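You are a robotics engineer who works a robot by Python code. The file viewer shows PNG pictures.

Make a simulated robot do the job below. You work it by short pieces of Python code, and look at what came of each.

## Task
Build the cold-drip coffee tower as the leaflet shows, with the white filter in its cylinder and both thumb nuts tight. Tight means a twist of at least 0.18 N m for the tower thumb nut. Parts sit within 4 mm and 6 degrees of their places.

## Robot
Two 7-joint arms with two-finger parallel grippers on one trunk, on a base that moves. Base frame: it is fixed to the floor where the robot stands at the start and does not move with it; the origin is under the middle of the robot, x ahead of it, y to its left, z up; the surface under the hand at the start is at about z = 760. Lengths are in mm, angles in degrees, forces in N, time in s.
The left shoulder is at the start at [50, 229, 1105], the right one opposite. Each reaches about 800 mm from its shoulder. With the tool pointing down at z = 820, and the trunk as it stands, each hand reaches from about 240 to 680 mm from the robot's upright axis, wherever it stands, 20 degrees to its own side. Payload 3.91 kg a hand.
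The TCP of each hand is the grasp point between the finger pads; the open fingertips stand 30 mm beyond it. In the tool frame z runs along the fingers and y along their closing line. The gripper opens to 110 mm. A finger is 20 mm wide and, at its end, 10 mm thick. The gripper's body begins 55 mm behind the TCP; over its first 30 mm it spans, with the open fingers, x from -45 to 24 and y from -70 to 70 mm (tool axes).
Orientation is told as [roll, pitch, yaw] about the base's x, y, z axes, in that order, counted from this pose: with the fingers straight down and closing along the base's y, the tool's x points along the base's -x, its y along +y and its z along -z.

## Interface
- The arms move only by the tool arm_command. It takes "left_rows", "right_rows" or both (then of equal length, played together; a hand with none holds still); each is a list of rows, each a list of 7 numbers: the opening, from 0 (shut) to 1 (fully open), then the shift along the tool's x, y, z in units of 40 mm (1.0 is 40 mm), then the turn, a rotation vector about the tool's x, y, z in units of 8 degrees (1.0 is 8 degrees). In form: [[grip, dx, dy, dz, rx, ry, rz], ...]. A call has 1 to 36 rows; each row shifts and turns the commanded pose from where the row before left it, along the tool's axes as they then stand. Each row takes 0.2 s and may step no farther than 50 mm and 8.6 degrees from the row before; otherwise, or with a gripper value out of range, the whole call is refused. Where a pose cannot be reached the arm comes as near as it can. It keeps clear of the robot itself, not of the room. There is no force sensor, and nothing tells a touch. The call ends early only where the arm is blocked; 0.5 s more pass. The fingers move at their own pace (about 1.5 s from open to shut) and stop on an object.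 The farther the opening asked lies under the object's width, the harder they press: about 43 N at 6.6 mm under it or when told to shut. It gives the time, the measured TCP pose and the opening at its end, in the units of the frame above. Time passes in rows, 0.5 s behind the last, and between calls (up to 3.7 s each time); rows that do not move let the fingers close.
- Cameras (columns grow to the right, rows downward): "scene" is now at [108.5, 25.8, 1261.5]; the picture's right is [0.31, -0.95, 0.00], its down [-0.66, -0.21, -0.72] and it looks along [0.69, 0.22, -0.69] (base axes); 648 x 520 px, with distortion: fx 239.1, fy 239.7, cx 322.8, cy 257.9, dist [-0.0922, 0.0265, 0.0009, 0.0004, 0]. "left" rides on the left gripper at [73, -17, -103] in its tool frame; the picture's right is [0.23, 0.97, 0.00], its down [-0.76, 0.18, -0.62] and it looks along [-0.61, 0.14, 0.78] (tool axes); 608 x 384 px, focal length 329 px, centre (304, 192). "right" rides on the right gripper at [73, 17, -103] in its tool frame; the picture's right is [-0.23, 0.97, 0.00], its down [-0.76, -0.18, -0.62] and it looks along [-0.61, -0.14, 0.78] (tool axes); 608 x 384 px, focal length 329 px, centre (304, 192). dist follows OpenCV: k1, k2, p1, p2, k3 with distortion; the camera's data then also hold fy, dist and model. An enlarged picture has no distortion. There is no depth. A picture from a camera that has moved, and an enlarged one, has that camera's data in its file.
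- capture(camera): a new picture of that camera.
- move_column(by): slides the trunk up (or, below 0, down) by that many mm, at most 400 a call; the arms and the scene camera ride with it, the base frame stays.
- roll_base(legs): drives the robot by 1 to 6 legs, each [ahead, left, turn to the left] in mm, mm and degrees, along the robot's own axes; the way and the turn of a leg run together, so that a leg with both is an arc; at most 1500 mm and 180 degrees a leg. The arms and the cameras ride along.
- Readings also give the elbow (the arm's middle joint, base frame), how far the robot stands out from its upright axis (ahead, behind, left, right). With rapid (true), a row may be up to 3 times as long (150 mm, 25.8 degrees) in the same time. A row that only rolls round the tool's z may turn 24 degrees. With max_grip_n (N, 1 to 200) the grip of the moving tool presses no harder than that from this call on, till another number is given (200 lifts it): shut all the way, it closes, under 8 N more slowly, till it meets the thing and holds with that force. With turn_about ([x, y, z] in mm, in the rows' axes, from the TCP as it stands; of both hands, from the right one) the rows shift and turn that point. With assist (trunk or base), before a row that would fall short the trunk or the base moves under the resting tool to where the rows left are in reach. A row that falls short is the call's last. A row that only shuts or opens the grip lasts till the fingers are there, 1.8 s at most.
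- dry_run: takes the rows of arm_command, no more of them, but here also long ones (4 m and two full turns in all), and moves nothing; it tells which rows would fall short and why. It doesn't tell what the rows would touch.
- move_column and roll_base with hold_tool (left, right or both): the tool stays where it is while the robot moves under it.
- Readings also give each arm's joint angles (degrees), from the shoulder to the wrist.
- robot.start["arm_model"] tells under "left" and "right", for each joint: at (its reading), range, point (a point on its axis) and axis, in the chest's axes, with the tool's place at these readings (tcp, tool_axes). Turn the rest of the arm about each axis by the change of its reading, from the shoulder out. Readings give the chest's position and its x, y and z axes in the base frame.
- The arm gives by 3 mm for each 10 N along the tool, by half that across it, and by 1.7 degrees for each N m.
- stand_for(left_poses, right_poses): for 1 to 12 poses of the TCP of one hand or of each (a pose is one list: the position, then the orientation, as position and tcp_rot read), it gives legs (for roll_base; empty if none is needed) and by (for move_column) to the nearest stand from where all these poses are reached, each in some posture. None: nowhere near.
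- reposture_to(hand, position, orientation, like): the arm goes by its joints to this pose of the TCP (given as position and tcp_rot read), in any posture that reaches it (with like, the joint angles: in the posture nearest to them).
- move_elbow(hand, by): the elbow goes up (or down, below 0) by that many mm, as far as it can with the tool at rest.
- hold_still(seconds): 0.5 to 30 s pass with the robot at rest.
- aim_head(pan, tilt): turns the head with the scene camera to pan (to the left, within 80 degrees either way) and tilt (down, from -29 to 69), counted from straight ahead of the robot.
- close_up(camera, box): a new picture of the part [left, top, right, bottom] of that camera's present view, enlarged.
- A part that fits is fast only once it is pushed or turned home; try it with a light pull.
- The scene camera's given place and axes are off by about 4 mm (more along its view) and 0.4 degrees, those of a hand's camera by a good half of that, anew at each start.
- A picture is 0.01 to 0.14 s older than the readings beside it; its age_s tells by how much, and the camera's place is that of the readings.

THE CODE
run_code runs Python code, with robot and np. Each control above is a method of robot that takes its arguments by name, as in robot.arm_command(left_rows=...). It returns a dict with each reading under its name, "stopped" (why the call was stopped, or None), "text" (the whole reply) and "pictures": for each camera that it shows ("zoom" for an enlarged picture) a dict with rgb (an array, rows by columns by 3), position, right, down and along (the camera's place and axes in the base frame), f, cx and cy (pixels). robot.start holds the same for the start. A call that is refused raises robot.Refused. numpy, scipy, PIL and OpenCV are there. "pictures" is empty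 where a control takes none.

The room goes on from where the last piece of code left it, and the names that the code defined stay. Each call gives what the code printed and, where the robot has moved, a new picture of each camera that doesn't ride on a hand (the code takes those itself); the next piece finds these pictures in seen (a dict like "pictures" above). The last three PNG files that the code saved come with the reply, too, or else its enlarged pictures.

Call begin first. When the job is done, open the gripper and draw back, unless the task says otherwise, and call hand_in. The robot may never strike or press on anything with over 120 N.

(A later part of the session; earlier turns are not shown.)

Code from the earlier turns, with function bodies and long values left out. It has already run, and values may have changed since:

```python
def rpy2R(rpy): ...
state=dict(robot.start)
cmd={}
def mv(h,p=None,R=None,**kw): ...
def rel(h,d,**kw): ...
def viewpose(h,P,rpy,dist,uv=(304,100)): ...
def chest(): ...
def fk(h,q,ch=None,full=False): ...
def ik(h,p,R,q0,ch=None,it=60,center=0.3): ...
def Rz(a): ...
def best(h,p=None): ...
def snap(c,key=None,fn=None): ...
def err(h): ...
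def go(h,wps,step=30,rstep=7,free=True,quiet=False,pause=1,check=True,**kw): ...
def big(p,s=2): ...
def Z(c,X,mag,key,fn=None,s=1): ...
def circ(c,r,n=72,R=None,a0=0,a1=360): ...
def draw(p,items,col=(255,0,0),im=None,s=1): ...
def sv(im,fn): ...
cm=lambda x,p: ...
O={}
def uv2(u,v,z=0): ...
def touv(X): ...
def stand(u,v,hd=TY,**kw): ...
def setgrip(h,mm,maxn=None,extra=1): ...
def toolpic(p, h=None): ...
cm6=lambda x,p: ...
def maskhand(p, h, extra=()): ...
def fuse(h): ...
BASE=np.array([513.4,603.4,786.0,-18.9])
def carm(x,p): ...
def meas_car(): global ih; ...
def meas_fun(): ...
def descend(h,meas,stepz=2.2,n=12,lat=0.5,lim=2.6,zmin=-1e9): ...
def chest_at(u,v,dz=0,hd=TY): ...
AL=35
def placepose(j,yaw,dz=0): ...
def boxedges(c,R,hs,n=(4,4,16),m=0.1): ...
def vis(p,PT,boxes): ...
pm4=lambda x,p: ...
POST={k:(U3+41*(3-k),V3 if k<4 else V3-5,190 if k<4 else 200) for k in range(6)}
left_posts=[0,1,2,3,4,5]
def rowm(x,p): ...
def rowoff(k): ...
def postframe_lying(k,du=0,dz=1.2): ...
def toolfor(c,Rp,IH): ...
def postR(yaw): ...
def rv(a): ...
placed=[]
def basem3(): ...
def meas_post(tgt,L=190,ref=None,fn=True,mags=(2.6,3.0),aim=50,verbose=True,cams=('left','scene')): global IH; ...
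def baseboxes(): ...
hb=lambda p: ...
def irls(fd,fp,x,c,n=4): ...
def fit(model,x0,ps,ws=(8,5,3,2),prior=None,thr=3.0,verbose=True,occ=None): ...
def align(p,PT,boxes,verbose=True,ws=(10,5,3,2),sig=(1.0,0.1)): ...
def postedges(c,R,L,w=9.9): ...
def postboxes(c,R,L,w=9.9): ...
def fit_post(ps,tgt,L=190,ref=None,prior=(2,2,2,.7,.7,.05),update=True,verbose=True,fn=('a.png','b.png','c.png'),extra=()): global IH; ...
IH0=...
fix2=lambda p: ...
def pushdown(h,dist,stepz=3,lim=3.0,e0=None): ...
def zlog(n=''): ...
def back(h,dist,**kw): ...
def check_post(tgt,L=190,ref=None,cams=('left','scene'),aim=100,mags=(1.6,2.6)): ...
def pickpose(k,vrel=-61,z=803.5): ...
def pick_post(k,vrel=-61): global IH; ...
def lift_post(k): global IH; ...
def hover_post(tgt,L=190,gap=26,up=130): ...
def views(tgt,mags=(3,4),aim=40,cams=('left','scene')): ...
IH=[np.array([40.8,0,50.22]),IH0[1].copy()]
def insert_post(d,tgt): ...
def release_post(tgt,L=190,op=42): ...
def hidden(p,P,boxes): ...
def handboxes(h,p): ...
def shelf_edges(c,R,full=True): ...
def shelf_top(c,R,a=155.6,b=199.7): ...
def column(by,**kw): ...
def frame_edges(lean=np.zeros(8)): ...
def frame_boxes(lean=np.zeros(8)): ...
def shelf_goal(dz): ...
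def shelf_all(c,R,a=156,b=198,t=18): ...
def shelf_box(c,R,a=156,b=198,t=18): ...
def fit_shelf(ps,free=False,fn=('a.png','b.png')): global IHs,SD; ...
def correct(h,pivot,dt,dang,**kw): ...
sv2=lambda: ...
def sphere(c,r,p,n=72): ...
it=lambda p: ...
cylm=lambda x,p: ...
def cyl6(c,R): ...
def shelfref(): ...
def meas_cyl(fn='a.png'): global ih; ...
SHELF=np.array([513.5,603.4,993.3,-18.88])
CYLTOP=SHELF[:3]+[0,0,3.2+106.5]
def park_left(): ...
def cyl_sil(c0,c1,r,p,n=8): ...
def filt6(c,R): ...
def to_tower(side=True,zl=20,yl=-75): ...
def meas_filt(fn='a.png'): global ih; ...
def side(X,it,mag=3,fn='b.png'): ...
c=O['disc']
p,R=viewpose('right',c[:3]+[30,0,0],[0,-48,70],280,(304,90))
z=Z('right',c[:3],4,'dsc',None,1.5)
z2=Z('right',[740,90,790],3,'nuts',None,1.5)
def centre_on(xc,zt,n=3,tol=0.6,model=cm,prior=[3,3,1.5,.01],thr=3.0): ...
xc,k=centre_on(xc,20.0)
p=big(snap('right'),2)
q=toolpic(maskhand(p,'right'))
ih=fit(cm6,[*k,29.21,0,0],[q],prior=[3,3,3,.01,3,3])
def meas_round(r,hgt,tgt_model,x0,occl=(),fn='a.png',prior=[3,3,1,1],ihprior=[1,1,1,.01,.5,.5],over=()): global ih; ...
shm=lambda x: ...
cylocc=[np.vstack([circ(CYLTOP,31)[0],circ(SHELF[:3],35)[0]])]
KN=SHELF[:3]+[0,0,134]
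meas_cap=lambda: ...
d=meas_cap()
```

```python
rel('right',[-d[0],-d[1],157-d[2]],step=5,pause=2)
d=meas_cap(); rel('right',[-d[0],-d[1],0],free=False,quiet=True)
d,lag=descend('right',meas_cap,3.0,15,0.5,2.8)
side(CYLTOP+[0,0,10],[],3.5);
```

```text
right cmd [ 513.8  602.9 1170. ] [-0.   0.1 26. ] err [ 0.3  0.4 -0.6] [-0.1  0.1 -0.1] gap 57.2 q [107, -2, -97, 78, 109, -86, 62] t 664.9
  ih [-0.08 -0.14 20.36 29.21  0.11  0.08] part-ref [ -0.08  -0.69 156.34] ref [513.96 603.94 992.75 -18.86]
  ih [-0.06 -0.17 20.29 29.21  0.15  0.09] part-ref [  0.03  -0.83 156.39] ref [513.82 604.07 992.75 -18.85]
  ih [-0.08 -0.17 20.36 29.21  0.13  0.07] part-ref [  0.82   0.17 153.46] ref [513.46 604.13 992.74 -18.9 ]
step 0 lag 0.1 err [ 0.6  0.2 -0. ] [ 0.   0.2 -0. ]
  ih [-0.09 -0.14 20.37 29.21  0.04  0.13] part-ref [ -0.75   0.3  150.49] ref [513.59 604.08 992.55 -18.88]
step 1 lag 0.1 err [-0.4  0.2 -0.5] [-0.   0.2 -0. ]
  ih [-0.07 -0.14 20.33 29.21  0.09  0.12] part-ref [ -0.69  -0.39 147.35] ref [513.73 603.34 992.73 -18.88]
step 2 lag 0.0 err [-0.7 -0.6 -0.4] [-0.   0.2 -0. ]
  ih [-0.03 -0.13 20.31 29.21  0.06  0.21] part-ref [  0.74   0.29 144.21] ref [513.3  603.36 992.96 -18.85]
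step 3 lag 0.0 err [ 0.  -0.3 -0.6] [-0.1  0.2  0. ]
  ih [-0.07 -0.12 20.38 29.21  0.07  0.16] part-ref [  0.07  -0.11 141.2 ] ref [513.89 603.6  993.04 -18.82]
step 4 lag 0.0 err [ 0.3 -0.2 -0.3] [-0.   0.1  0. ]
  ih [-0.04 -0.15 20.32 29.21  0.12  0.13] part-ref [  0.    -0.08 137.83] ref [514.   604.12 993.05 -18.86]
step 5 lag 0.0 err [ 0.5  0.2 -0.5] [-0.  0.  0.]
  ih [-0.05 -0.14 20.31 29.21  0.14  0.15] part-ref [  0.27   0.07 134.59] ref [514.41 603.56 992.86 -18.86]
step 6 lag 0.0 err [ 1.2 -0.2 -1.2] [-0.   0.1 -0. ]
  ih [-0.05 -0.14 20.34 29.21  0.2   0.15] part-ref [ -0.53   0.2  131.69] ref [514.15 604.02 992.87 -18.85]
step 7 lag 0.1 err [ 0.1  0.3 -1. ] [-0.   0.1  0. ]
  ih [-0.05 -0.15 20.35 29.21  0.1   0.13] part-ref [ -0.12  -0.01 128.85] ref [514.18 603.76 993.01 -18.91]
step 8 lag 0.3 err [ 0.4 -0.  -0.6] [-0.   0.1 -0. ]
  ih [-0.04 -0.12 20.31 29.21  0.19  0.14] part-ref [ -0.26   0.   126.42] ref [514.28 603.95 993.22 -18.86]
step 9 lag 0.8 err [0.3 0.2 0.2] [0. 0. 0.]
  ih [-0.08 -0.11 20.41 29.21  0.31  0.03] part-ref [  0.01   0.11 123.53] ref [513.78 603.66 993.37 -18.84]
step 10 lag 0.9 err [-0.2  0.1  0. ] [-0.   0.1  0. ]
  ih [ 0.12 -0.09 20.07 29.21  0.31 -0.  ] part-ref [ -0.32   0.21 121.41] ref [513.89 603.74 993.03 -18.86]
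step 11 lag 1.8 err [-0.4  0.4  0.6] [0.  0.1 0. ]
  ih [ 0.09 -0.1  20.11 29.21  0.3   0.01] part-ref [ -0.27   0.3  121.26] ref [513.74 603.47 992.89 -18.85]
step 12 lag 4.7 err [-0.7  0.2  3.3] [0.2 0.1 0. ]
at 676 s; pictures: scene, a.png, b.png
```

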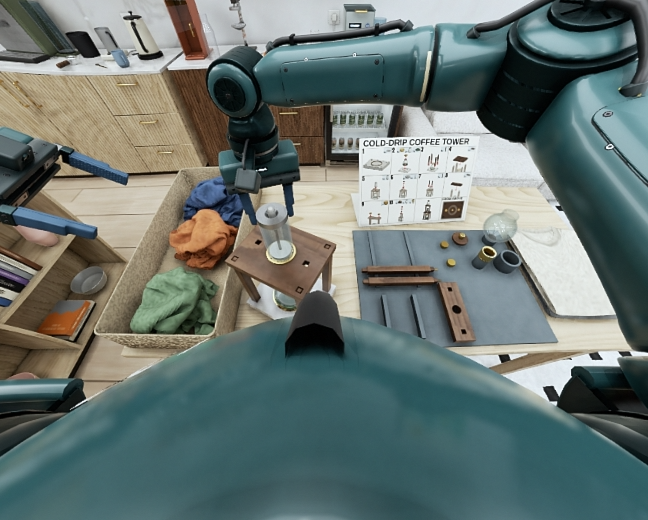

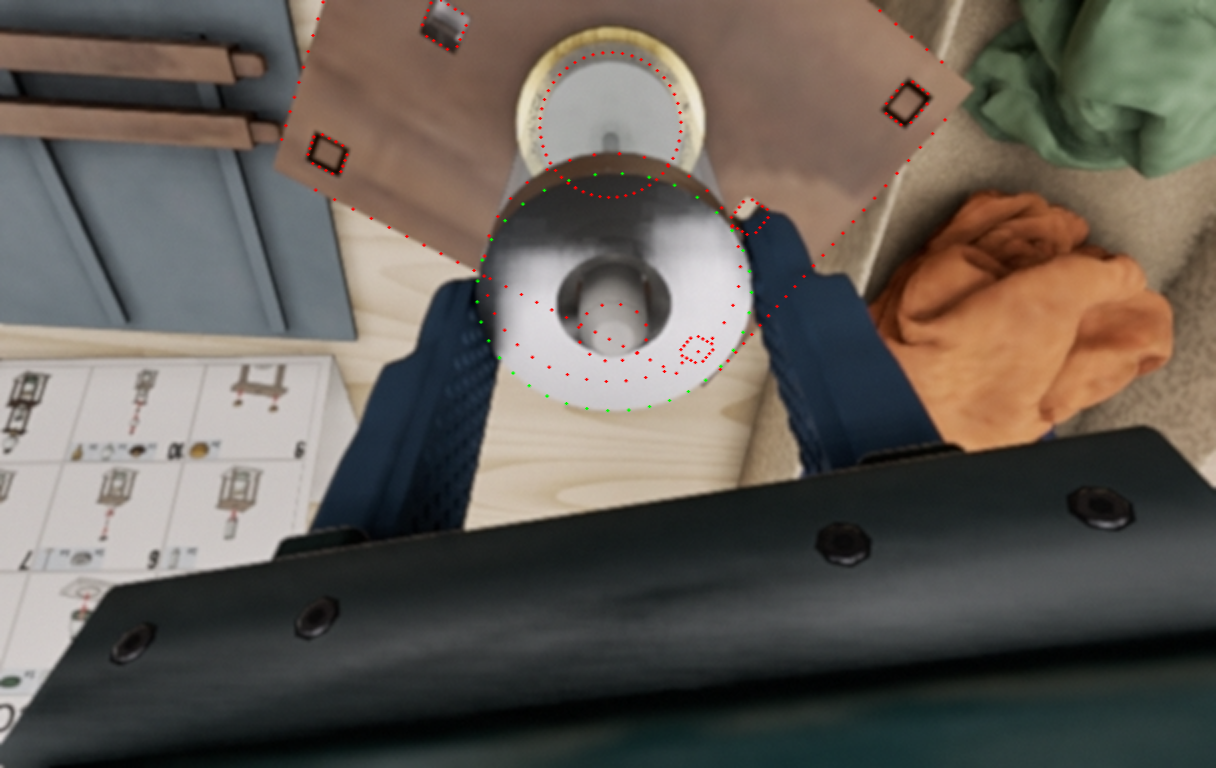

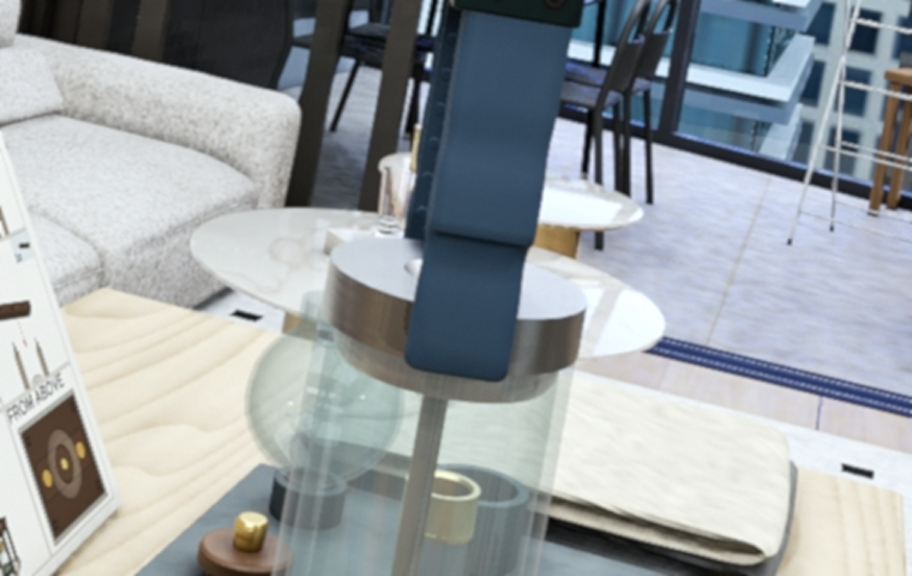

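```python
rel('right',[0,0,3.2],step=2,free=False)
setgrip('right',82)
rel('right',[0,0,40],step=10,free=False); rel('right',[0,0,40],step=20)
def relp(a,l,z): cp,cR=chest(); return cp+cR@np.array([a,l,z],float)
W=(relp(160,640,-60),[0,-15,-50])
q,e=ik('left',W[0],rpy2R(W[1]),state['left_joint angles']); print(q.round(),e,touv(fk('left',q,full=True)[2][3]))
def park_left():
    mv('left',relp(160,640,-60),[0,-15,-50])
    print('left elbow uv',touv(state['left_elbow']),'wrist',touv(fk('left',state['left_joint angles'],full=True)[2][5]))
park_left()
```

```text
right cmd [ 514.3  603.8 1134. ] [-0.   0.1 26. ] err [-0.5  0.1  0.7] [ 0.1  0.1 -0. ] gap 57.2 q [104, -2, -99, 80, 105, -83, 62] t 676.4
right cmd [ 514.3  603.8 1134. ] [-0.   0.1 26. ] err [-1.   0.2  0.4] [ 0.1 -0.4 -0. ] gap 82.1 q [104, -2, -99, 80, 105, -83, 63] t 677.4
right cmd [ 514.3  603.8 1174. ] [-0.   0.1 26. ] err [-0.4 -0.  -0.1] [ 0.1 -0.3 -0. ] gap 82.1 q [108, -2, -97, 78, 109, -87, 62] t 678.7
right cmd [ 514.3  603.8 1214. ] [-0.   0.1 26. ] err [ 0.3 -0.9 -0.3] [ 0.1 -0.4  0. ] gap 82.1 q [111, -2, -94, 76, 112, -90, 60] t 679.6
[ 61. 126. -62.  85. 121. -97. -94.] 3.743674358674377e-13 [  89.91  915.32 1372.8 ]
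left cmd [ 172.7 1105.1 1223.3] [  0. -15. -50.] err [ 2.  -1.5  0.1] [-0.2 -0.  -0.1] gap 109.8 q [71, 123, -63, 85, 115, -102, -90] t 682.5
left elbow uv [  93.77  926.41 1344.8 ] wrist [ 321.36 1105.39 1406.41]
at 683 s; pictures: scene
```

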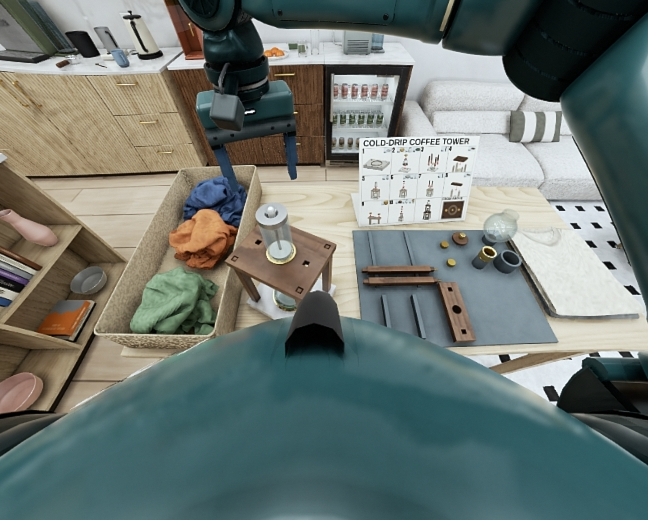

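```python
go('right',[([560,450,1220],[0,0,10]),([570,330,1200],[0,15,-60])])
stand(230,290); column(-110)
mv('right',[620,200,1060],[0,25,-81])
pick_post(4,-56)
```

```text
right cmd [ 570.  330. 1200.] [  0.  15. -60.] err [ 1.4 -0.1 -0.9] [ 0.1 -0.2  0.1] gap 82.1 q [114, 49, -103, 101, 119, -85, 119] t 686.5
[179.0, 321.0, 8.6] [180.2, 323.5, 1283.9] [508.0, 295.0, 740.0, 519.0] None
stand uv [ 228.99  291.01 1283.9 ]
[181.3, 323.2, 1173.1] [-394.0, 109.0]
right cmd [ 620.  200. 1060.] [  0.  25. -81.] err [-0.   0.4  0.5] [-0.1  0.2  0. ] gap 82.1 q [111, 60, -105, 112, 118, -71, 138] t 692.7
right cmd [ 620.   200.2 1060.3] [ -0.1  25.  -81. ] err [-0.1  0.6  0.8] [ 0.   0.1 -0. ] gap 27.1 q [111, 60, -104, 112, 118, -71, 138] t 695.9
right cmd [651.6 232.9 873.5] [ -0.   35.  -80.9] err [ 0.1  0.4 -1. ] [-0.  -0.1  0. ] gap 27.1 q [86, 52, -111, 98, 117, -44, 119] t 698.1
right cmd [651.6 232.9 835.5] [ -0.   35.  -80.9] err [-0.6  1.  -0.2] [ 0.  -0.1  0.1] gap 27.1 q [81, 50, -111, 95, 116, -41, 115] t 699.1
fit [-0.88 -0.    0.5   0.07 19.32] n [44] med 0.35 inl 0.98
tcp - post top centre (u,v,z) [ -0.6  -54.89  39.96]
right cmd [652.  233.3 821.4] [  0.   35.  -80.9] err [-1.1  1.5  0. ] [ 0.  0. -0.] gap 27.1 q [79, 49, -111, 93, 116, -40, 114] t 699.9
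fit [-0.81 -0.    0.5   0.15 19.38] n [44] med 0.34 inl 0.89
tcp - post top centre (u,v,z) [ -0.39 -53.96  26.19]
right cmd [652.  233.8 803.5] [  0.   35.  -80.9] err [0.1 0.5 0.2] [-0.  -0.1  0. ] gap 27.1 q [76, 48, -110, 91, 117, -40, 112] t 701.2
fit [-1.   -0.    0.5   0.04 19.28] n [40] med 0.44 inl 0.85
tcp - post top centre (u,v,z) [  0.52 -54.46   8.24]
[508.5, -79.3, 1113.5]
at 701 s; pictures: scene, a.png
```

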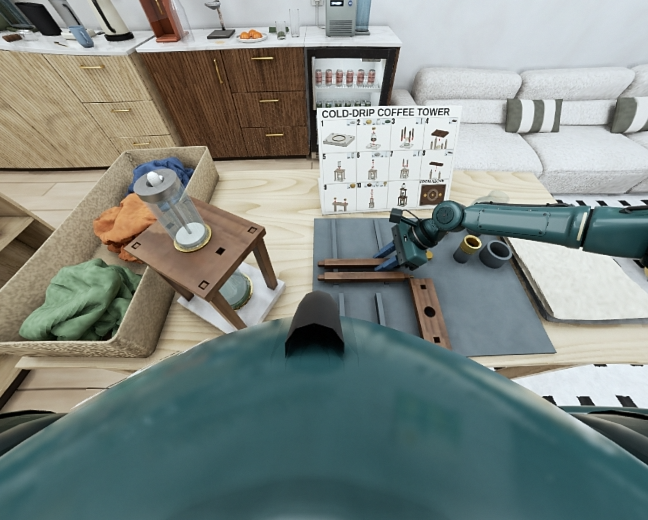

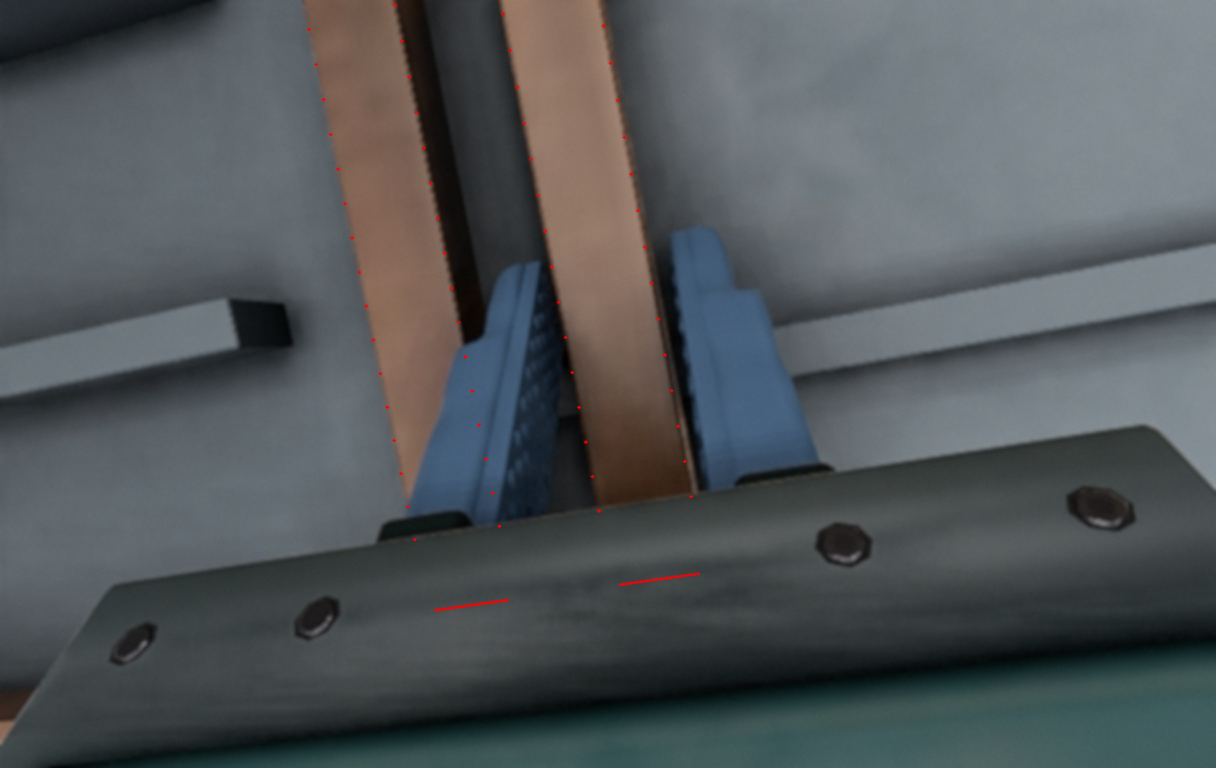

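```python
def lift_post2(k):
    global IH
    setgrip('right',0,200)
    assert 17<state['right_finger_gap']<21
    t,R=best('right'); c,Rp=postframe_lying(k)
    IH=[R.T@(c-t),IH0[1].copy()]; IH[0][1]=0; print(IH[0])
    left_posts.remove(k)
    rel('right',[0,0,50],step=10)
    rel('right',uv2(700-POST[k][0],0,200),step=25)
    go('right',[([640,260,1150],[0,10,-55]),([600,300,1180],[0,-20,10]),([570,380,1215],[0,AL-90,BASE[3]+90])],rstep=6)
    column(105)
lift_post2(4)
HS=[SHELF[:3]+Rz(SHELF[3])@np.array([0,s*64,0]) for s in(1,-1)]
stand(220,335)
placed[:]=[(SHELF[:3]+[0,0,62],Rz(SHELF[3]+a),(30,12.5,62)) for a in(0,45,90,135)]+[(SHELF[:3]-[0,0,8.8],Rz(SHELF[3]),(77.5,99.6,8.7))]
def shelfref(): return shelf_top(SHELF[:3],Rz(SHELF[3]),155.4,199.6)
p,R=viewpose('left',HS[0]+[0,0,40],[0,-25,-70],400); print(p)
go('left',[([330,950,1260],[0,-20,-60]),(p,R)])
hover_post(HS[0],200,26,150)
d,ang=fit_post(views(HS[0],(2.6,3.2)),HS[0],200,shelfref,prior=(2,2,2,.3,.3,.05))
```

```text
right cmd [652.  233.8 803.5] [  0.   35.  -80.9] err [0.  0.5 0.2] [-0. -0.  0.] gap 19.1 q [76, 48, -110, 91, 117, -40, 112] t 702.0
[34.8   0.   45.67]
right cmd [652.  233.8 853.5] [  0.   35.  -80.9] err [-0.1  0.2  0.3] [-0.1 -0.1 -0.1] gap 19.1 q [83, 51, -111, 97, 116, -43, 117] t 703.4
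right cmd [ 670.4  236.8 1053.6] [  0.1  35.  -80.9] err [ 1.6 -1.6  1.6] [-0.  -0.1 -0. ] gap 19.1 q [106, 53, -104, 99, 126, -64, 127] t 705.5
right cmd [ 570.  380. 1215.] [ -0.  -55.   71.1] err [ 1.5 -0.7 -0.3] [ 0.1  0.2 -0.2] gap 19.1 q [110, 44, -80, 123, 94, -51, 27] t 711.9
[180.7, 323.4, 1273.1] [-495.0, 8.0]
[164.7, 364.0, 8.5] [164.4, 363.9, 1273.7] [429.0, 295.0, 740.0, 492.0] None
stand uv [ 219.77  333.4  1273.7 ]
[ 451.09  831.57 1243.42]
left cmd [ 451.1  831.6 1243.4] [  0. -25. -70.] err [-0.6 -1.6  0.2] [ 0.2 -0.1  0.3] gap 109.8 q [52, 89, -24, 102, 118, -105, -56] t 719.2
right cmd [ 528.6  647.4 1324. ] [ -0.  -55.   71.1] err [ 1.7  1.3 -0.7] [-0.1 -0.2 -0.3] gap 19.1 q [114, 0, -85, 92, 80, -49, 44] t 722.1
right cmd [ 528.6  647.4 1174. ] [ -0.  -55.   71.1] err [ 0.8  0.8 -0.3] [-0.  -0.1  0.2] gap 19.1 q [100, 0, -97, 100, 53, -42, 60] t 724.6
[549.7, 211.2, 1324.7]
align left [-0.43  0.27 -0.18  0.01  0.05 -0.01] n 134 med 0.24 inl 0.96
align scene [ 0.23  0.19 -0.63 -0.01  0.02  0.02] n 137 med 0.31 inl 0.93
fit [-0.81 -0.45  0.08  0.18 -0.2  -0.01  9.83] n [60, 46] med 0.49 inl 0.74
  shoulder-target [ 0.15  0.25 25.74] ang [ 0.15 -0.27  0.19] dx [-0.8 -0.4  0.1]
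at 725 s; pictures: scene, a.png, b.png
```

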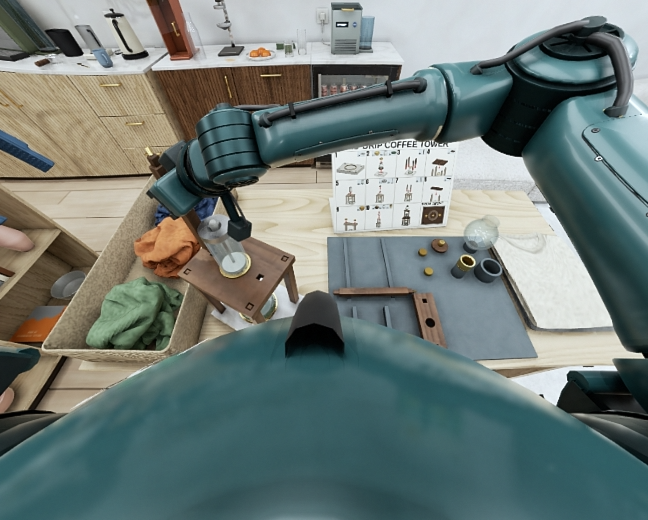

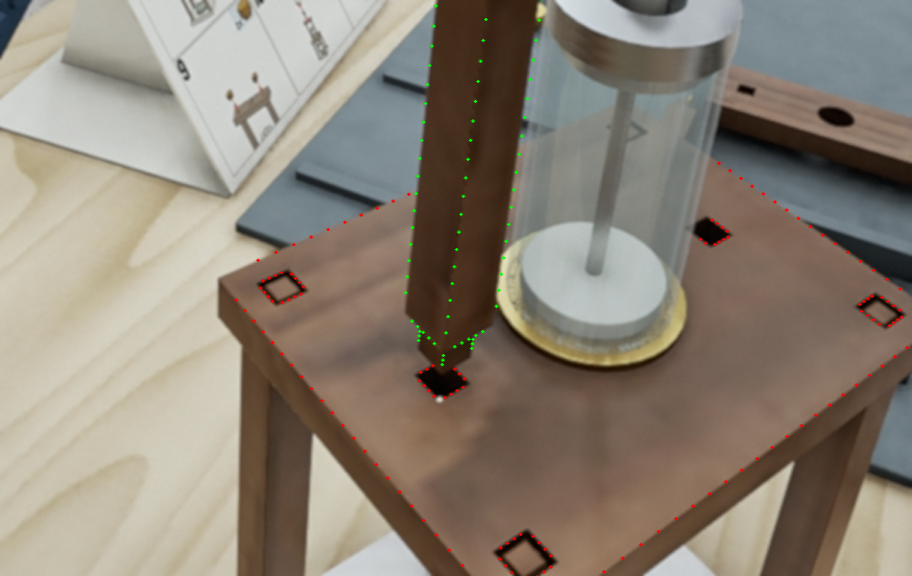

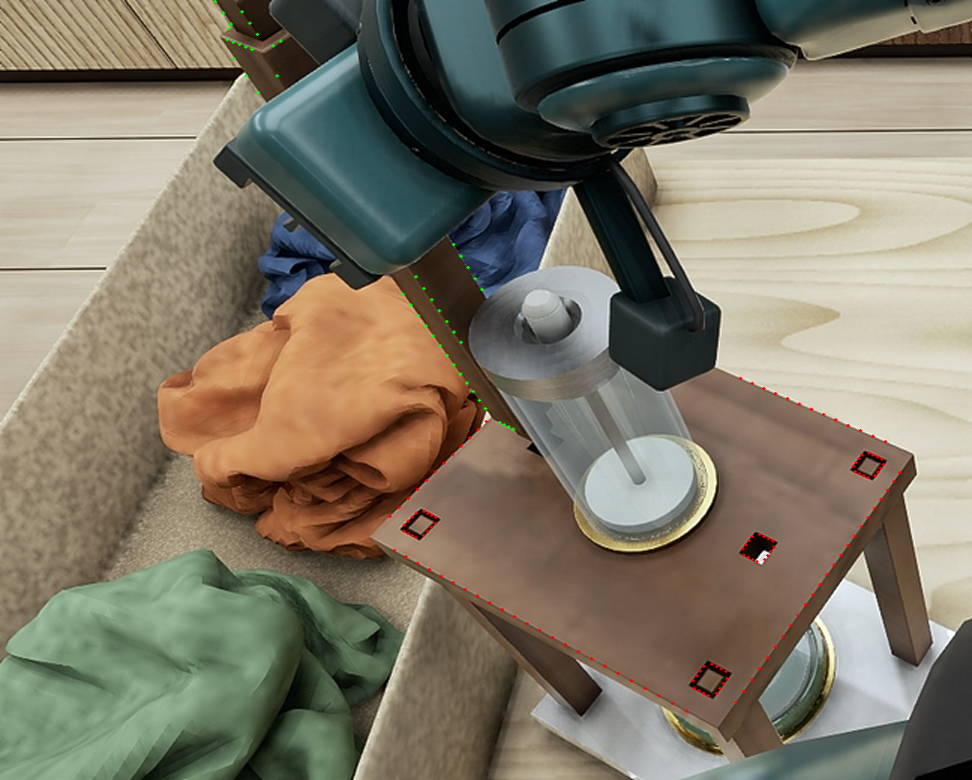

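```python
rel('right',[-d[0],-d[1],19.5-d[2]],step=3,pause=2,free=False)
d,ang=fit_post(views(HS[0],(2.6,3.2)),HS[0],200,shelfref,prior=(2,2,2,.3,.3,.05))
if np.linalg.norm(d[:2])<2 and insert_post(d,HS[0]):
    e=err('right')[0]; rel('right',[0,0,max(0,e[2]-0.8)],step=2,free=False)
    setgrip('right',42); back('right',70,step=12)
    placed.append((HS[0]+[0,0,105],Rz(BASE[3]),(11,11,111)))
    rel('right',[0,-60,90],step=20)
    check_post(HS[0],200,shelfref,mags=(1.4,2.4))
```

```text
right cmd [ 528.8  647.6 1167.6] [ -0.  -55.   71.2] err [ 1.1 -0.2 -0.2] [-0.1 -0.2  0.1] gap 19.1 q [99, 0, -97, 100, 52, -42, 60] t 725.7
align left [-0.47  0.33 -0.12  0.02  0.04 -0.  ] n 132 med 0.24 inl 0.96
align scene [ 0.27  0.15 -0.65 -0.01  0.01  0.01] n 136 med 0.35 inl 0.93
fit [-0.47  0.1  -0.09  0.04  0.06 -0.01  9.84] n [49, 45] med 0.45 inl 0.82
  shoulder-target [ 0.55 -0.53 19.32] ang [ 0.16 -0.32  0.14] dx [-0.5  0.1 -0.1]
down 3.0 err [ 0.4  0.6 -0.3] [-0.  -0.2  0.1]
down 6.0 err [0.  0.1 1.4] [ 0.  -0.3  0.1]
down 9.0 err [-0.5  0.1  0. ] [0.2 0.1 0.2]
down 12.0 err [-1.2  0.7  0.5] [ 0.2 -0.   0.1]
down 15.0 err [ 1.3  0.8 -0.4] [0.1 0.2 0.1]
down 18.0 err [ 0.6 -0.3  0.7] [0.2 0.1 0.2]
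down 21.0 err [0.9 0.2 2.2] [ 0.2 -0.1 -0. ]
down 24.0 err [-1.4  0.3  4.9] [ 0.4 -0.1  0.1]
sunk 18.872713546974182 of 19.324123361987176
right cmd [ 528.4  648.  1147.7] [ -0.  -55.   71.2] err [-0.5 -0.3  1.1] [0.2 0.  0.1] gap 19.1 q [97, 0, -99, 100, 48, -42, 62] t 733.0
right cmd [ 528.4  648.  1147.7] [ -0.  -55.   71.2] err [-0.6  0.3  0.2] [0.2 0.  0. ] gap 42.0 q [97, 0, -99, 100, 48, -42, 62] t 734.0
right cmd [ 509.8  593.7 1187.8] [ -0.  -55.   71.2] err [-0.4  0.3 -0.3] [0.2 0.  0.1] gap 42.0 q [102, 9, -96, 113, 52, -46, 64] t 735.8
right cmd [ 509.7  533.8 1277.7] [ -0.  -55.1  71.2] err [0.1 0.9 2.6] [ 0.1 -0.   0.1] gap 42.0 q [113, 21, -88, 120, 72, -47, 54] t 737.6
fit [-0.28 -0.04  0.38  0.18 -0.06 -0.5 ] n [85, 88] med 0.41 inl 0.82
at 738 s; pictures: scene, a.png, b.png
```

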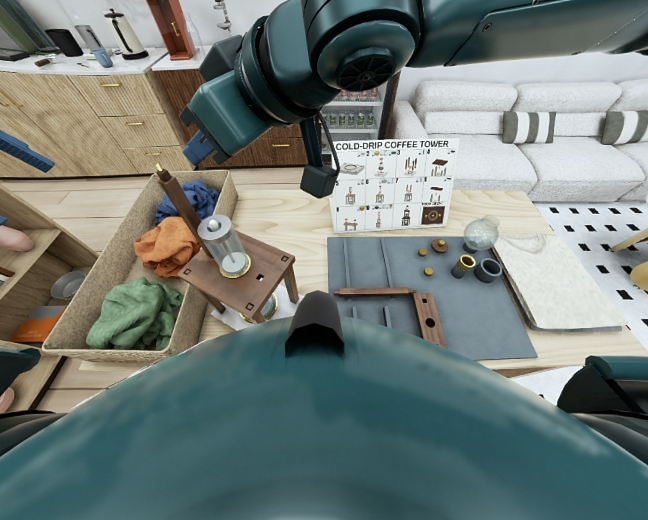

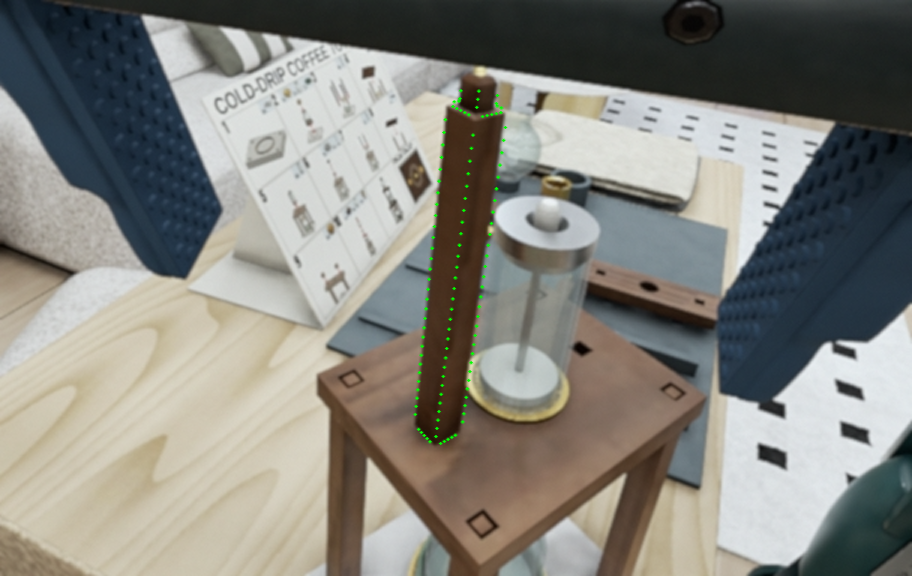

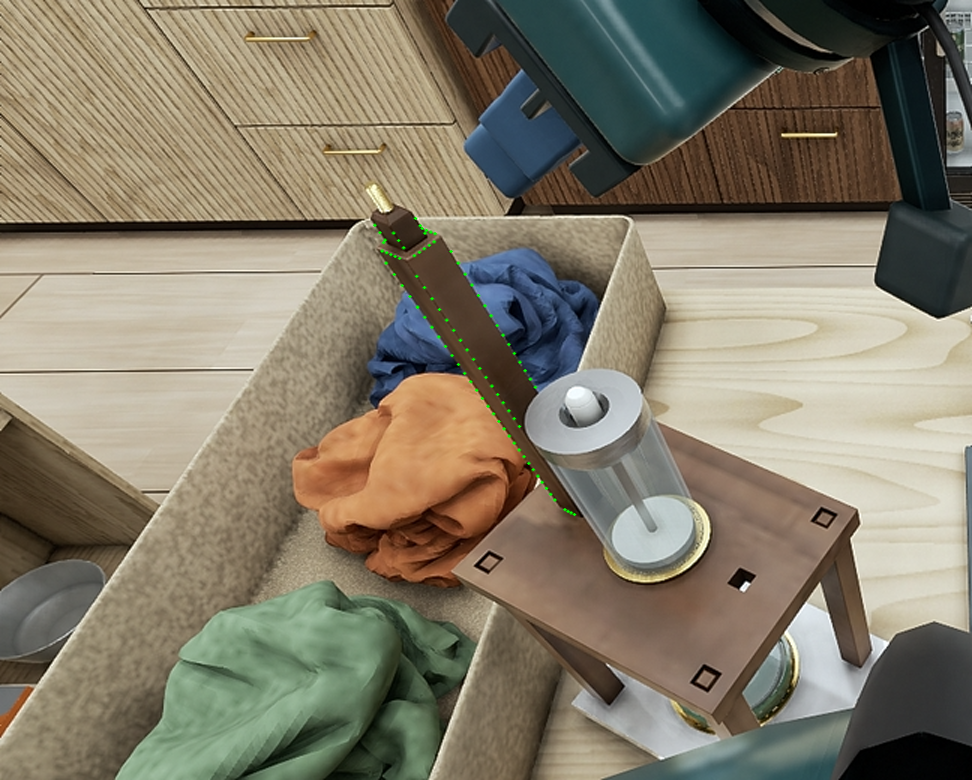

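```python
mv('left',[380,880,1260],[0,-25,-65])
go('right',[([560,430,1270],[0,-40,50]),([590,320,1240],[0,-10,-10]),([600,200,1190],[0,20,-81])])
column(-105)
mv('right',[610,200,1040],[0,25,-81])
pick_post(5,-56)
```

```text
left cmd [ 380.  880. 1260.] [  0. -25. -65.] err [ 1.7  2.  -1.9] [ 0.1  0.1 -0.1] gap 109.8 q [53, 110, -36, 100, 130, -99, -71] t 738.7
right cmd [ 600.  200. 1190.] [  0.  20. -81.] err [ 0.2  1.2 -0.6] [ 0.3  0.3 -0.1] gap 42.0 q [121, 63, -109, 112, 120, -79, 135] t 744.3
[165.0, 364.3, 1171.0] [-388.0, 115.0]
right cmd [ 610.  200. 1040.] [  0.  25. -81.] err [-0.2  0.3  0.3] [-0.2  0.   0.1] gap 42.0 q [113, 65, -110, 111, 118, -71, 130] t 747.5
right cmd [ 609.9  200.2 1040.2] [ -0.   24.9 -81. ] err [-0.3  0.2  0.3] [-0.1 -0.  -0. ] gap 27.0 q [113, 65, -110, 111, 118, -71, 130] t 748.1
right cmd [611.1 226.4 873.5] [ -0.   35.  -80.9] err [-2.6 -0.2  0.4] [0.2 0.  0.1] gap 27.0 q [89, 61, -115, 105, 118, -45, 113] t 750.1
right cmd [611.1 226.4 835.5] [ -0.   35.  -80.9] err [ 0.5 -0.7 -0.7] [0.2 0.1 0.1] gap 27.0 q [86, 58, -118, 100, 121, -40, 108] t 751.1
fit [-0.93 -0.    0.5   0.09 19.  ] n [26] med 0.24 inl 0.96
tcp - post top centre (u,v,z) [  0.14 -56.88  39.41]
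right cmd [611.2 226.1 821.3] [ -0.   35.1 -80.9] err [1.5 1.3 0.5] [ 0.2 -0.   0. ] gap 27.0 q [84, 57, -118, 99, 121, -39, 107] t 752.1
fit [-0.96 -0.    0.5   0.04 19.07] n [26] med 0.22 inl 0.81
tcp - post top centre (u,v,z) [  1.35 -55.2   26.24]
right cmd [610.5 226.3 803.5] [ -0.   35.1 -80.9] err [ 1.6  0.7 -0.3] [ 0.1  0.  -0. ] gap 27.0 q [81, 56, -118, 96, 121, -38, 105] t 753.3
fit [-0.48 -0.    0.5  -0.02 19.09] n [20] med 0.22 inl 0.9
tcp - post top centre (u,v,z) [  0.54 -55.56   7.77]
[468.6, -67.7, 1125.2]
at 753 s; pictures: scene, a.png
```

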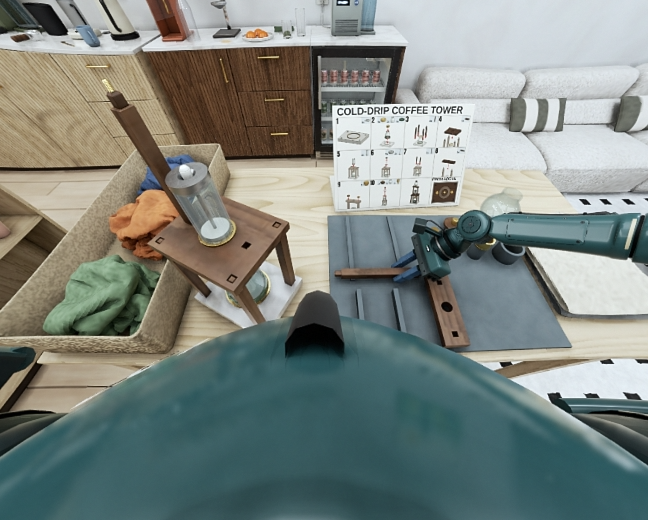

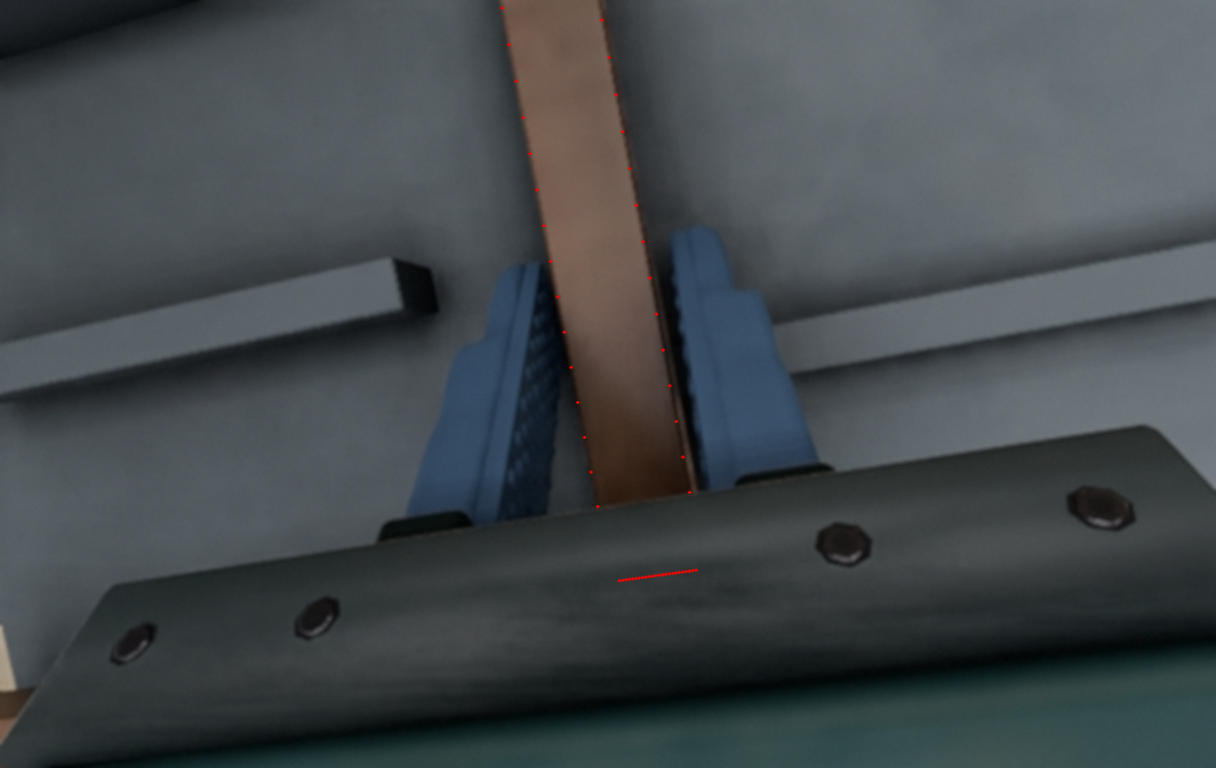

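```python
lift_post2(5)
stand(190,285)
p,R=viewpose('left',HS[1]+[0,0,30],[0,-22,-68],420); print(p)
mv('left',p,R)
hover_post(HS[1],200,26,130)
d,ang=fit_post(views(HS[1],(2.6,3.2)),HS[1],200,shelfref,prior=(2,2,2,.3,.3,.05))
```

```text
right cmd [610.5 226.3 803.5] [ -0.   35.1 -80.9] err [ 1.3  0.9 -0.3] [-0.  0.  0.] gap 18.9 q [81, 56, -118, 97, 121, -38, 105] t 754.1
[35.47  0.   45.73]
right cmd [610.5 226.3 853.5] [ -0.   35.1 -80.9] err [-0.6  0.  -1. ] [-0.1 -0.   0. ] gap 18.9 q [88, 59, -117, 103, 119, -42, 111] t 755.6
right cmd [ 669.2  235.7 1053.3] [ -0.   35.1 -80.9] err [-1.3  2.6  1. ] [-0.  0. -0.] gap 18.9 q [109, 56, -108, 95, 130, -67, 120] t 757.9
right cmd [ 570.  380. 1215.] [ -0.  -55.   71.1] err [ 1.5  0.9 -0.1] [-0.1 -0.1 -0. ] gap 18.9 q [112, 52, -82, 123, 102, -50, 17] t 764.3
[165.0, 364.4, 1271.7] [-493.0, 10.0]
[140.7, 306.2, 8.4] [142.1, 309.9, 1271.6] [440.0, 295.0, 608.0, 521.0] None
stand uv [ 189.23  283.59 1271.6 ]
[ 401.19  709.22 1257.13]
left cmd [ 401.2  709.2 1257.1] [  0. -22. -68.] err [0.8 0.4 0.6] [ 0.1 -0.2 -0.1] gap 109.8 q [46, 90, -13, 116, 122, -103, -41] t 770.4
right cmd [ 487.2  526.7 1304.6] [ -0.  -55.   71.1] err [ 1.   0.7 -1.1] [-0.1 -0.1 -0.1] gap 18.9 q [118, 12, -88, 109, 78, -46, 52] t 773.2
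right cmd [ 487.2  526.7 1174.6] [ -0.  -55.   71.1] err [ 0.2 -0.7  0.9] [-0.1 -0.1 -0.1] gap 18.9 q [104, 11, -98, 116, 49, -44, 67] t 775.6
[529.1, 99.5, 1337.1]
align left [-0.48 -0.22 -0.52  0.02  0.03 -0.05] n 53 med 0.21 inl 0.98
align scene [ 0.05  0.33 -0.42 -0.01  0.02 -0.04] n 125 med 0.27 inl 0.97
fit [-0.77 -0.24 -0.78  0.06  0.08 -0.01  9.81] n [51, 67] med 0.51 inl 0.81
  shoulder-target [-0.24 -1.19 26.06] ang [-0.04 -0.04 -0.09] dx [-0.8 -0.2 -0.8]
at 776 s; pictures: scene, a.png, b.png
```

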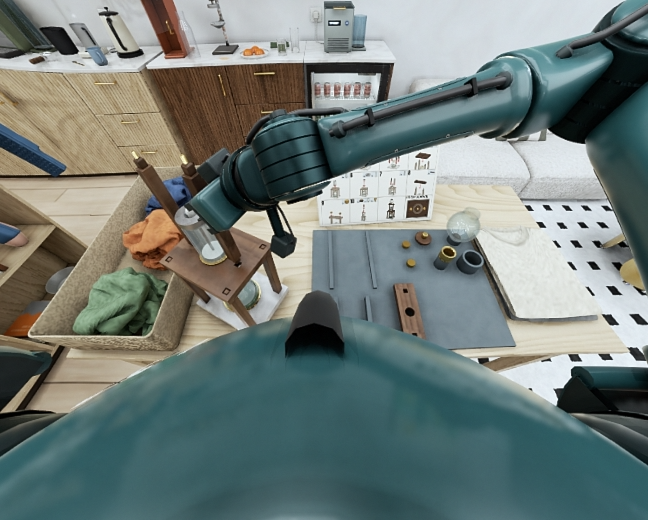

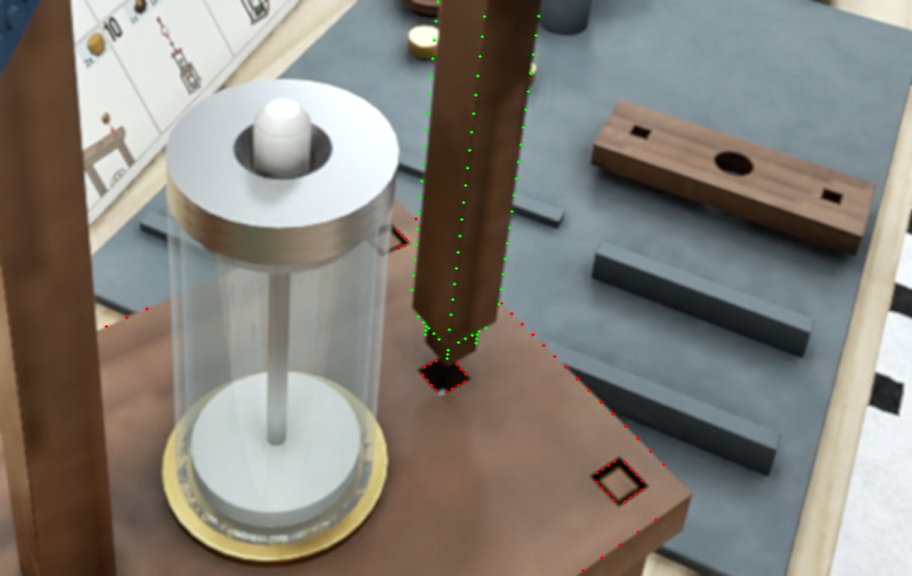

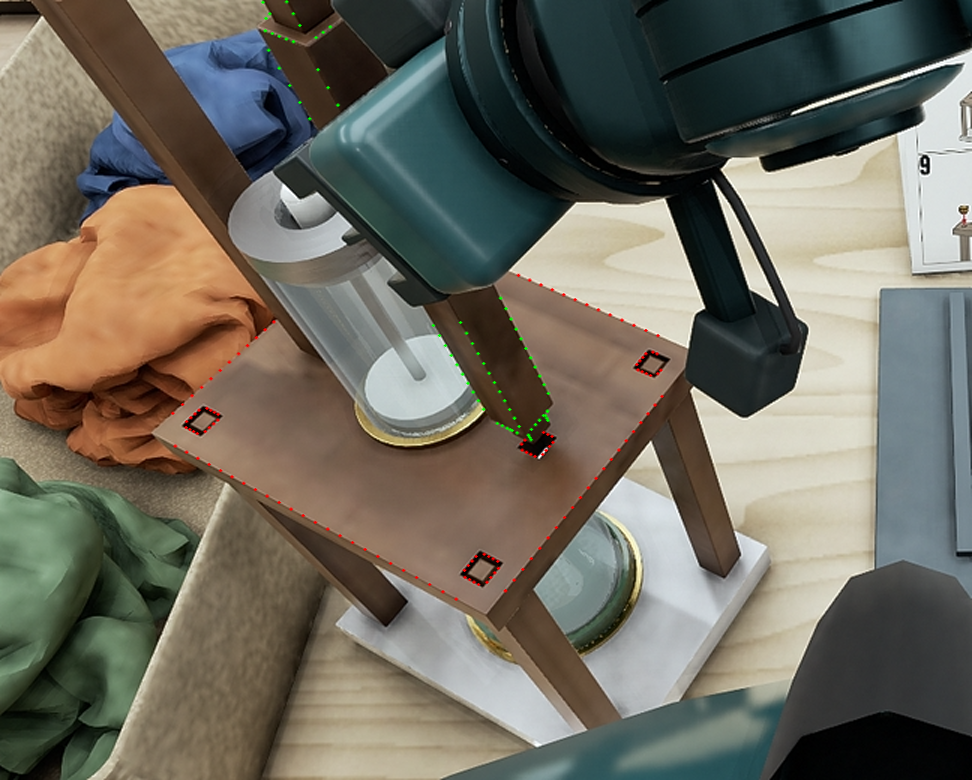

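```python
rel('right',[-d[0],-d[1],19.5-d[2]],step=3,pause=2,free=False)
d,ang=fit_post(views(HS[1],(2.6,3.2)),HS[1],200,shelfref,prior=(2,2,2,.3,.3,.05))
if np.linalg.norm(d[:2])<2 and insert_post(d,HS[1]):
    e=err('right')[0]; rel('right',[0,0,max(0,e[2]-0.8)],step=2,free=False)
    setgrip('right',42); back('right',70,step=12)
    placed.append((HS[1]+[0,0,105],Rz(BASE[3]),(11,11,111)))
    rel('right',[30,-50,70],step=20)
    check_post(HS[1],200,shelfref,mags=(1.4,2.4))
```

```text
right cmd [ 487.6  527.5 1168.4] [ -0.1 -55.   71.1] err [-0.9  0.1 -0.5] [-0.1 -0.  -0. ] gap 18.9 q [102, 10, -99, 116, 48, -45, 68] t 776.7
align left [-0.44 -0.33 -0.63  0.02  0.04 -0.04] n 47 med 0.25 inl 0.98
align scene [ 0.05  0.32 -0.42 -0.01  0.02 -0.05] n 113 med 0.25 inl 0.96
fit [ 0.61  0.4   0.29  0.08 -0.06 -0.    9.8 ] n [51, 70] med 0.47 inl 0.8
  shoulder-target [-0.6   0.69 18.78] ang [-0.01 -0.04 -0.05] dx [0.6 0.4 0.3]
down 3.0 err [-1.   0.7 -0.8] [-0.1 -0.1 -0. ]
down 6.0 err [-0.6  0.5  0.5] [-0.1 -0.  -0.1]
down 9.0 err [-0.4  1.3 -1. ] [-0.2 -0.1 -0.1]
down 12.0 err [-1.3  1.1 -0.5] [ 0.  -0.1  0.1]
down 15.0 err [-0.4  0.9 -1. ] [-0.  -0.  -0.1]
down 18.0 err [-1.2  0.5 -0.6] [ 0.1 -0.  -0. ]
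down 21.0 err [-1.3  0.3  1.9] [ 0.3 -0.1  0. ]
down 24.0 err [-1.5  0.   5.3] [ 0.4 -0.4 -0.1]
sunk 18.165044855790256 of 18.783978223566237
right cmd [ 488.1  527.  1148.9] [ -0.1 -55.   71.1] err [-1.3  0.7  1.5] [ 0.2 -0.3 -0.1] gap 18.9 q [99, 10, -100, 116, 43, -45, 69] t 784.4
right cmd [ 488.1  527.  1148.9] [ -0.1 -55.   71.1] err [-1.6  1.8 -1.5] [ 0.2 -0.2 -0.1] gap 42.2 q [99, 10, -100, 116, 43, -45, 69] t 785.4
right cmd [ 469.4  472.8 1189.1] [ -0.1 -55.   71.1] err [-1.1 -0.4 -0.5] [ 0.2 -0.2 -0.1] gap 42.2 q [105, 20, -97, 128, 49, -47, 69] t 787.4
right cmd [ 499.   422.6 1258.9] [ -0.2 -55.   71.2] err [-1.2  0.4  1.8] [ 0.2 -0.2 -0. ] gap 42.2 q [117, 32, -95, 128, 73, -40, 52] t 789.0
fit [-0.06  0.32 -0.09  0.08  0.1  -0.34] n [98, 122] med 0.68 inl 0.67
at 789 s; pictures: scene, a.png, b.png
```

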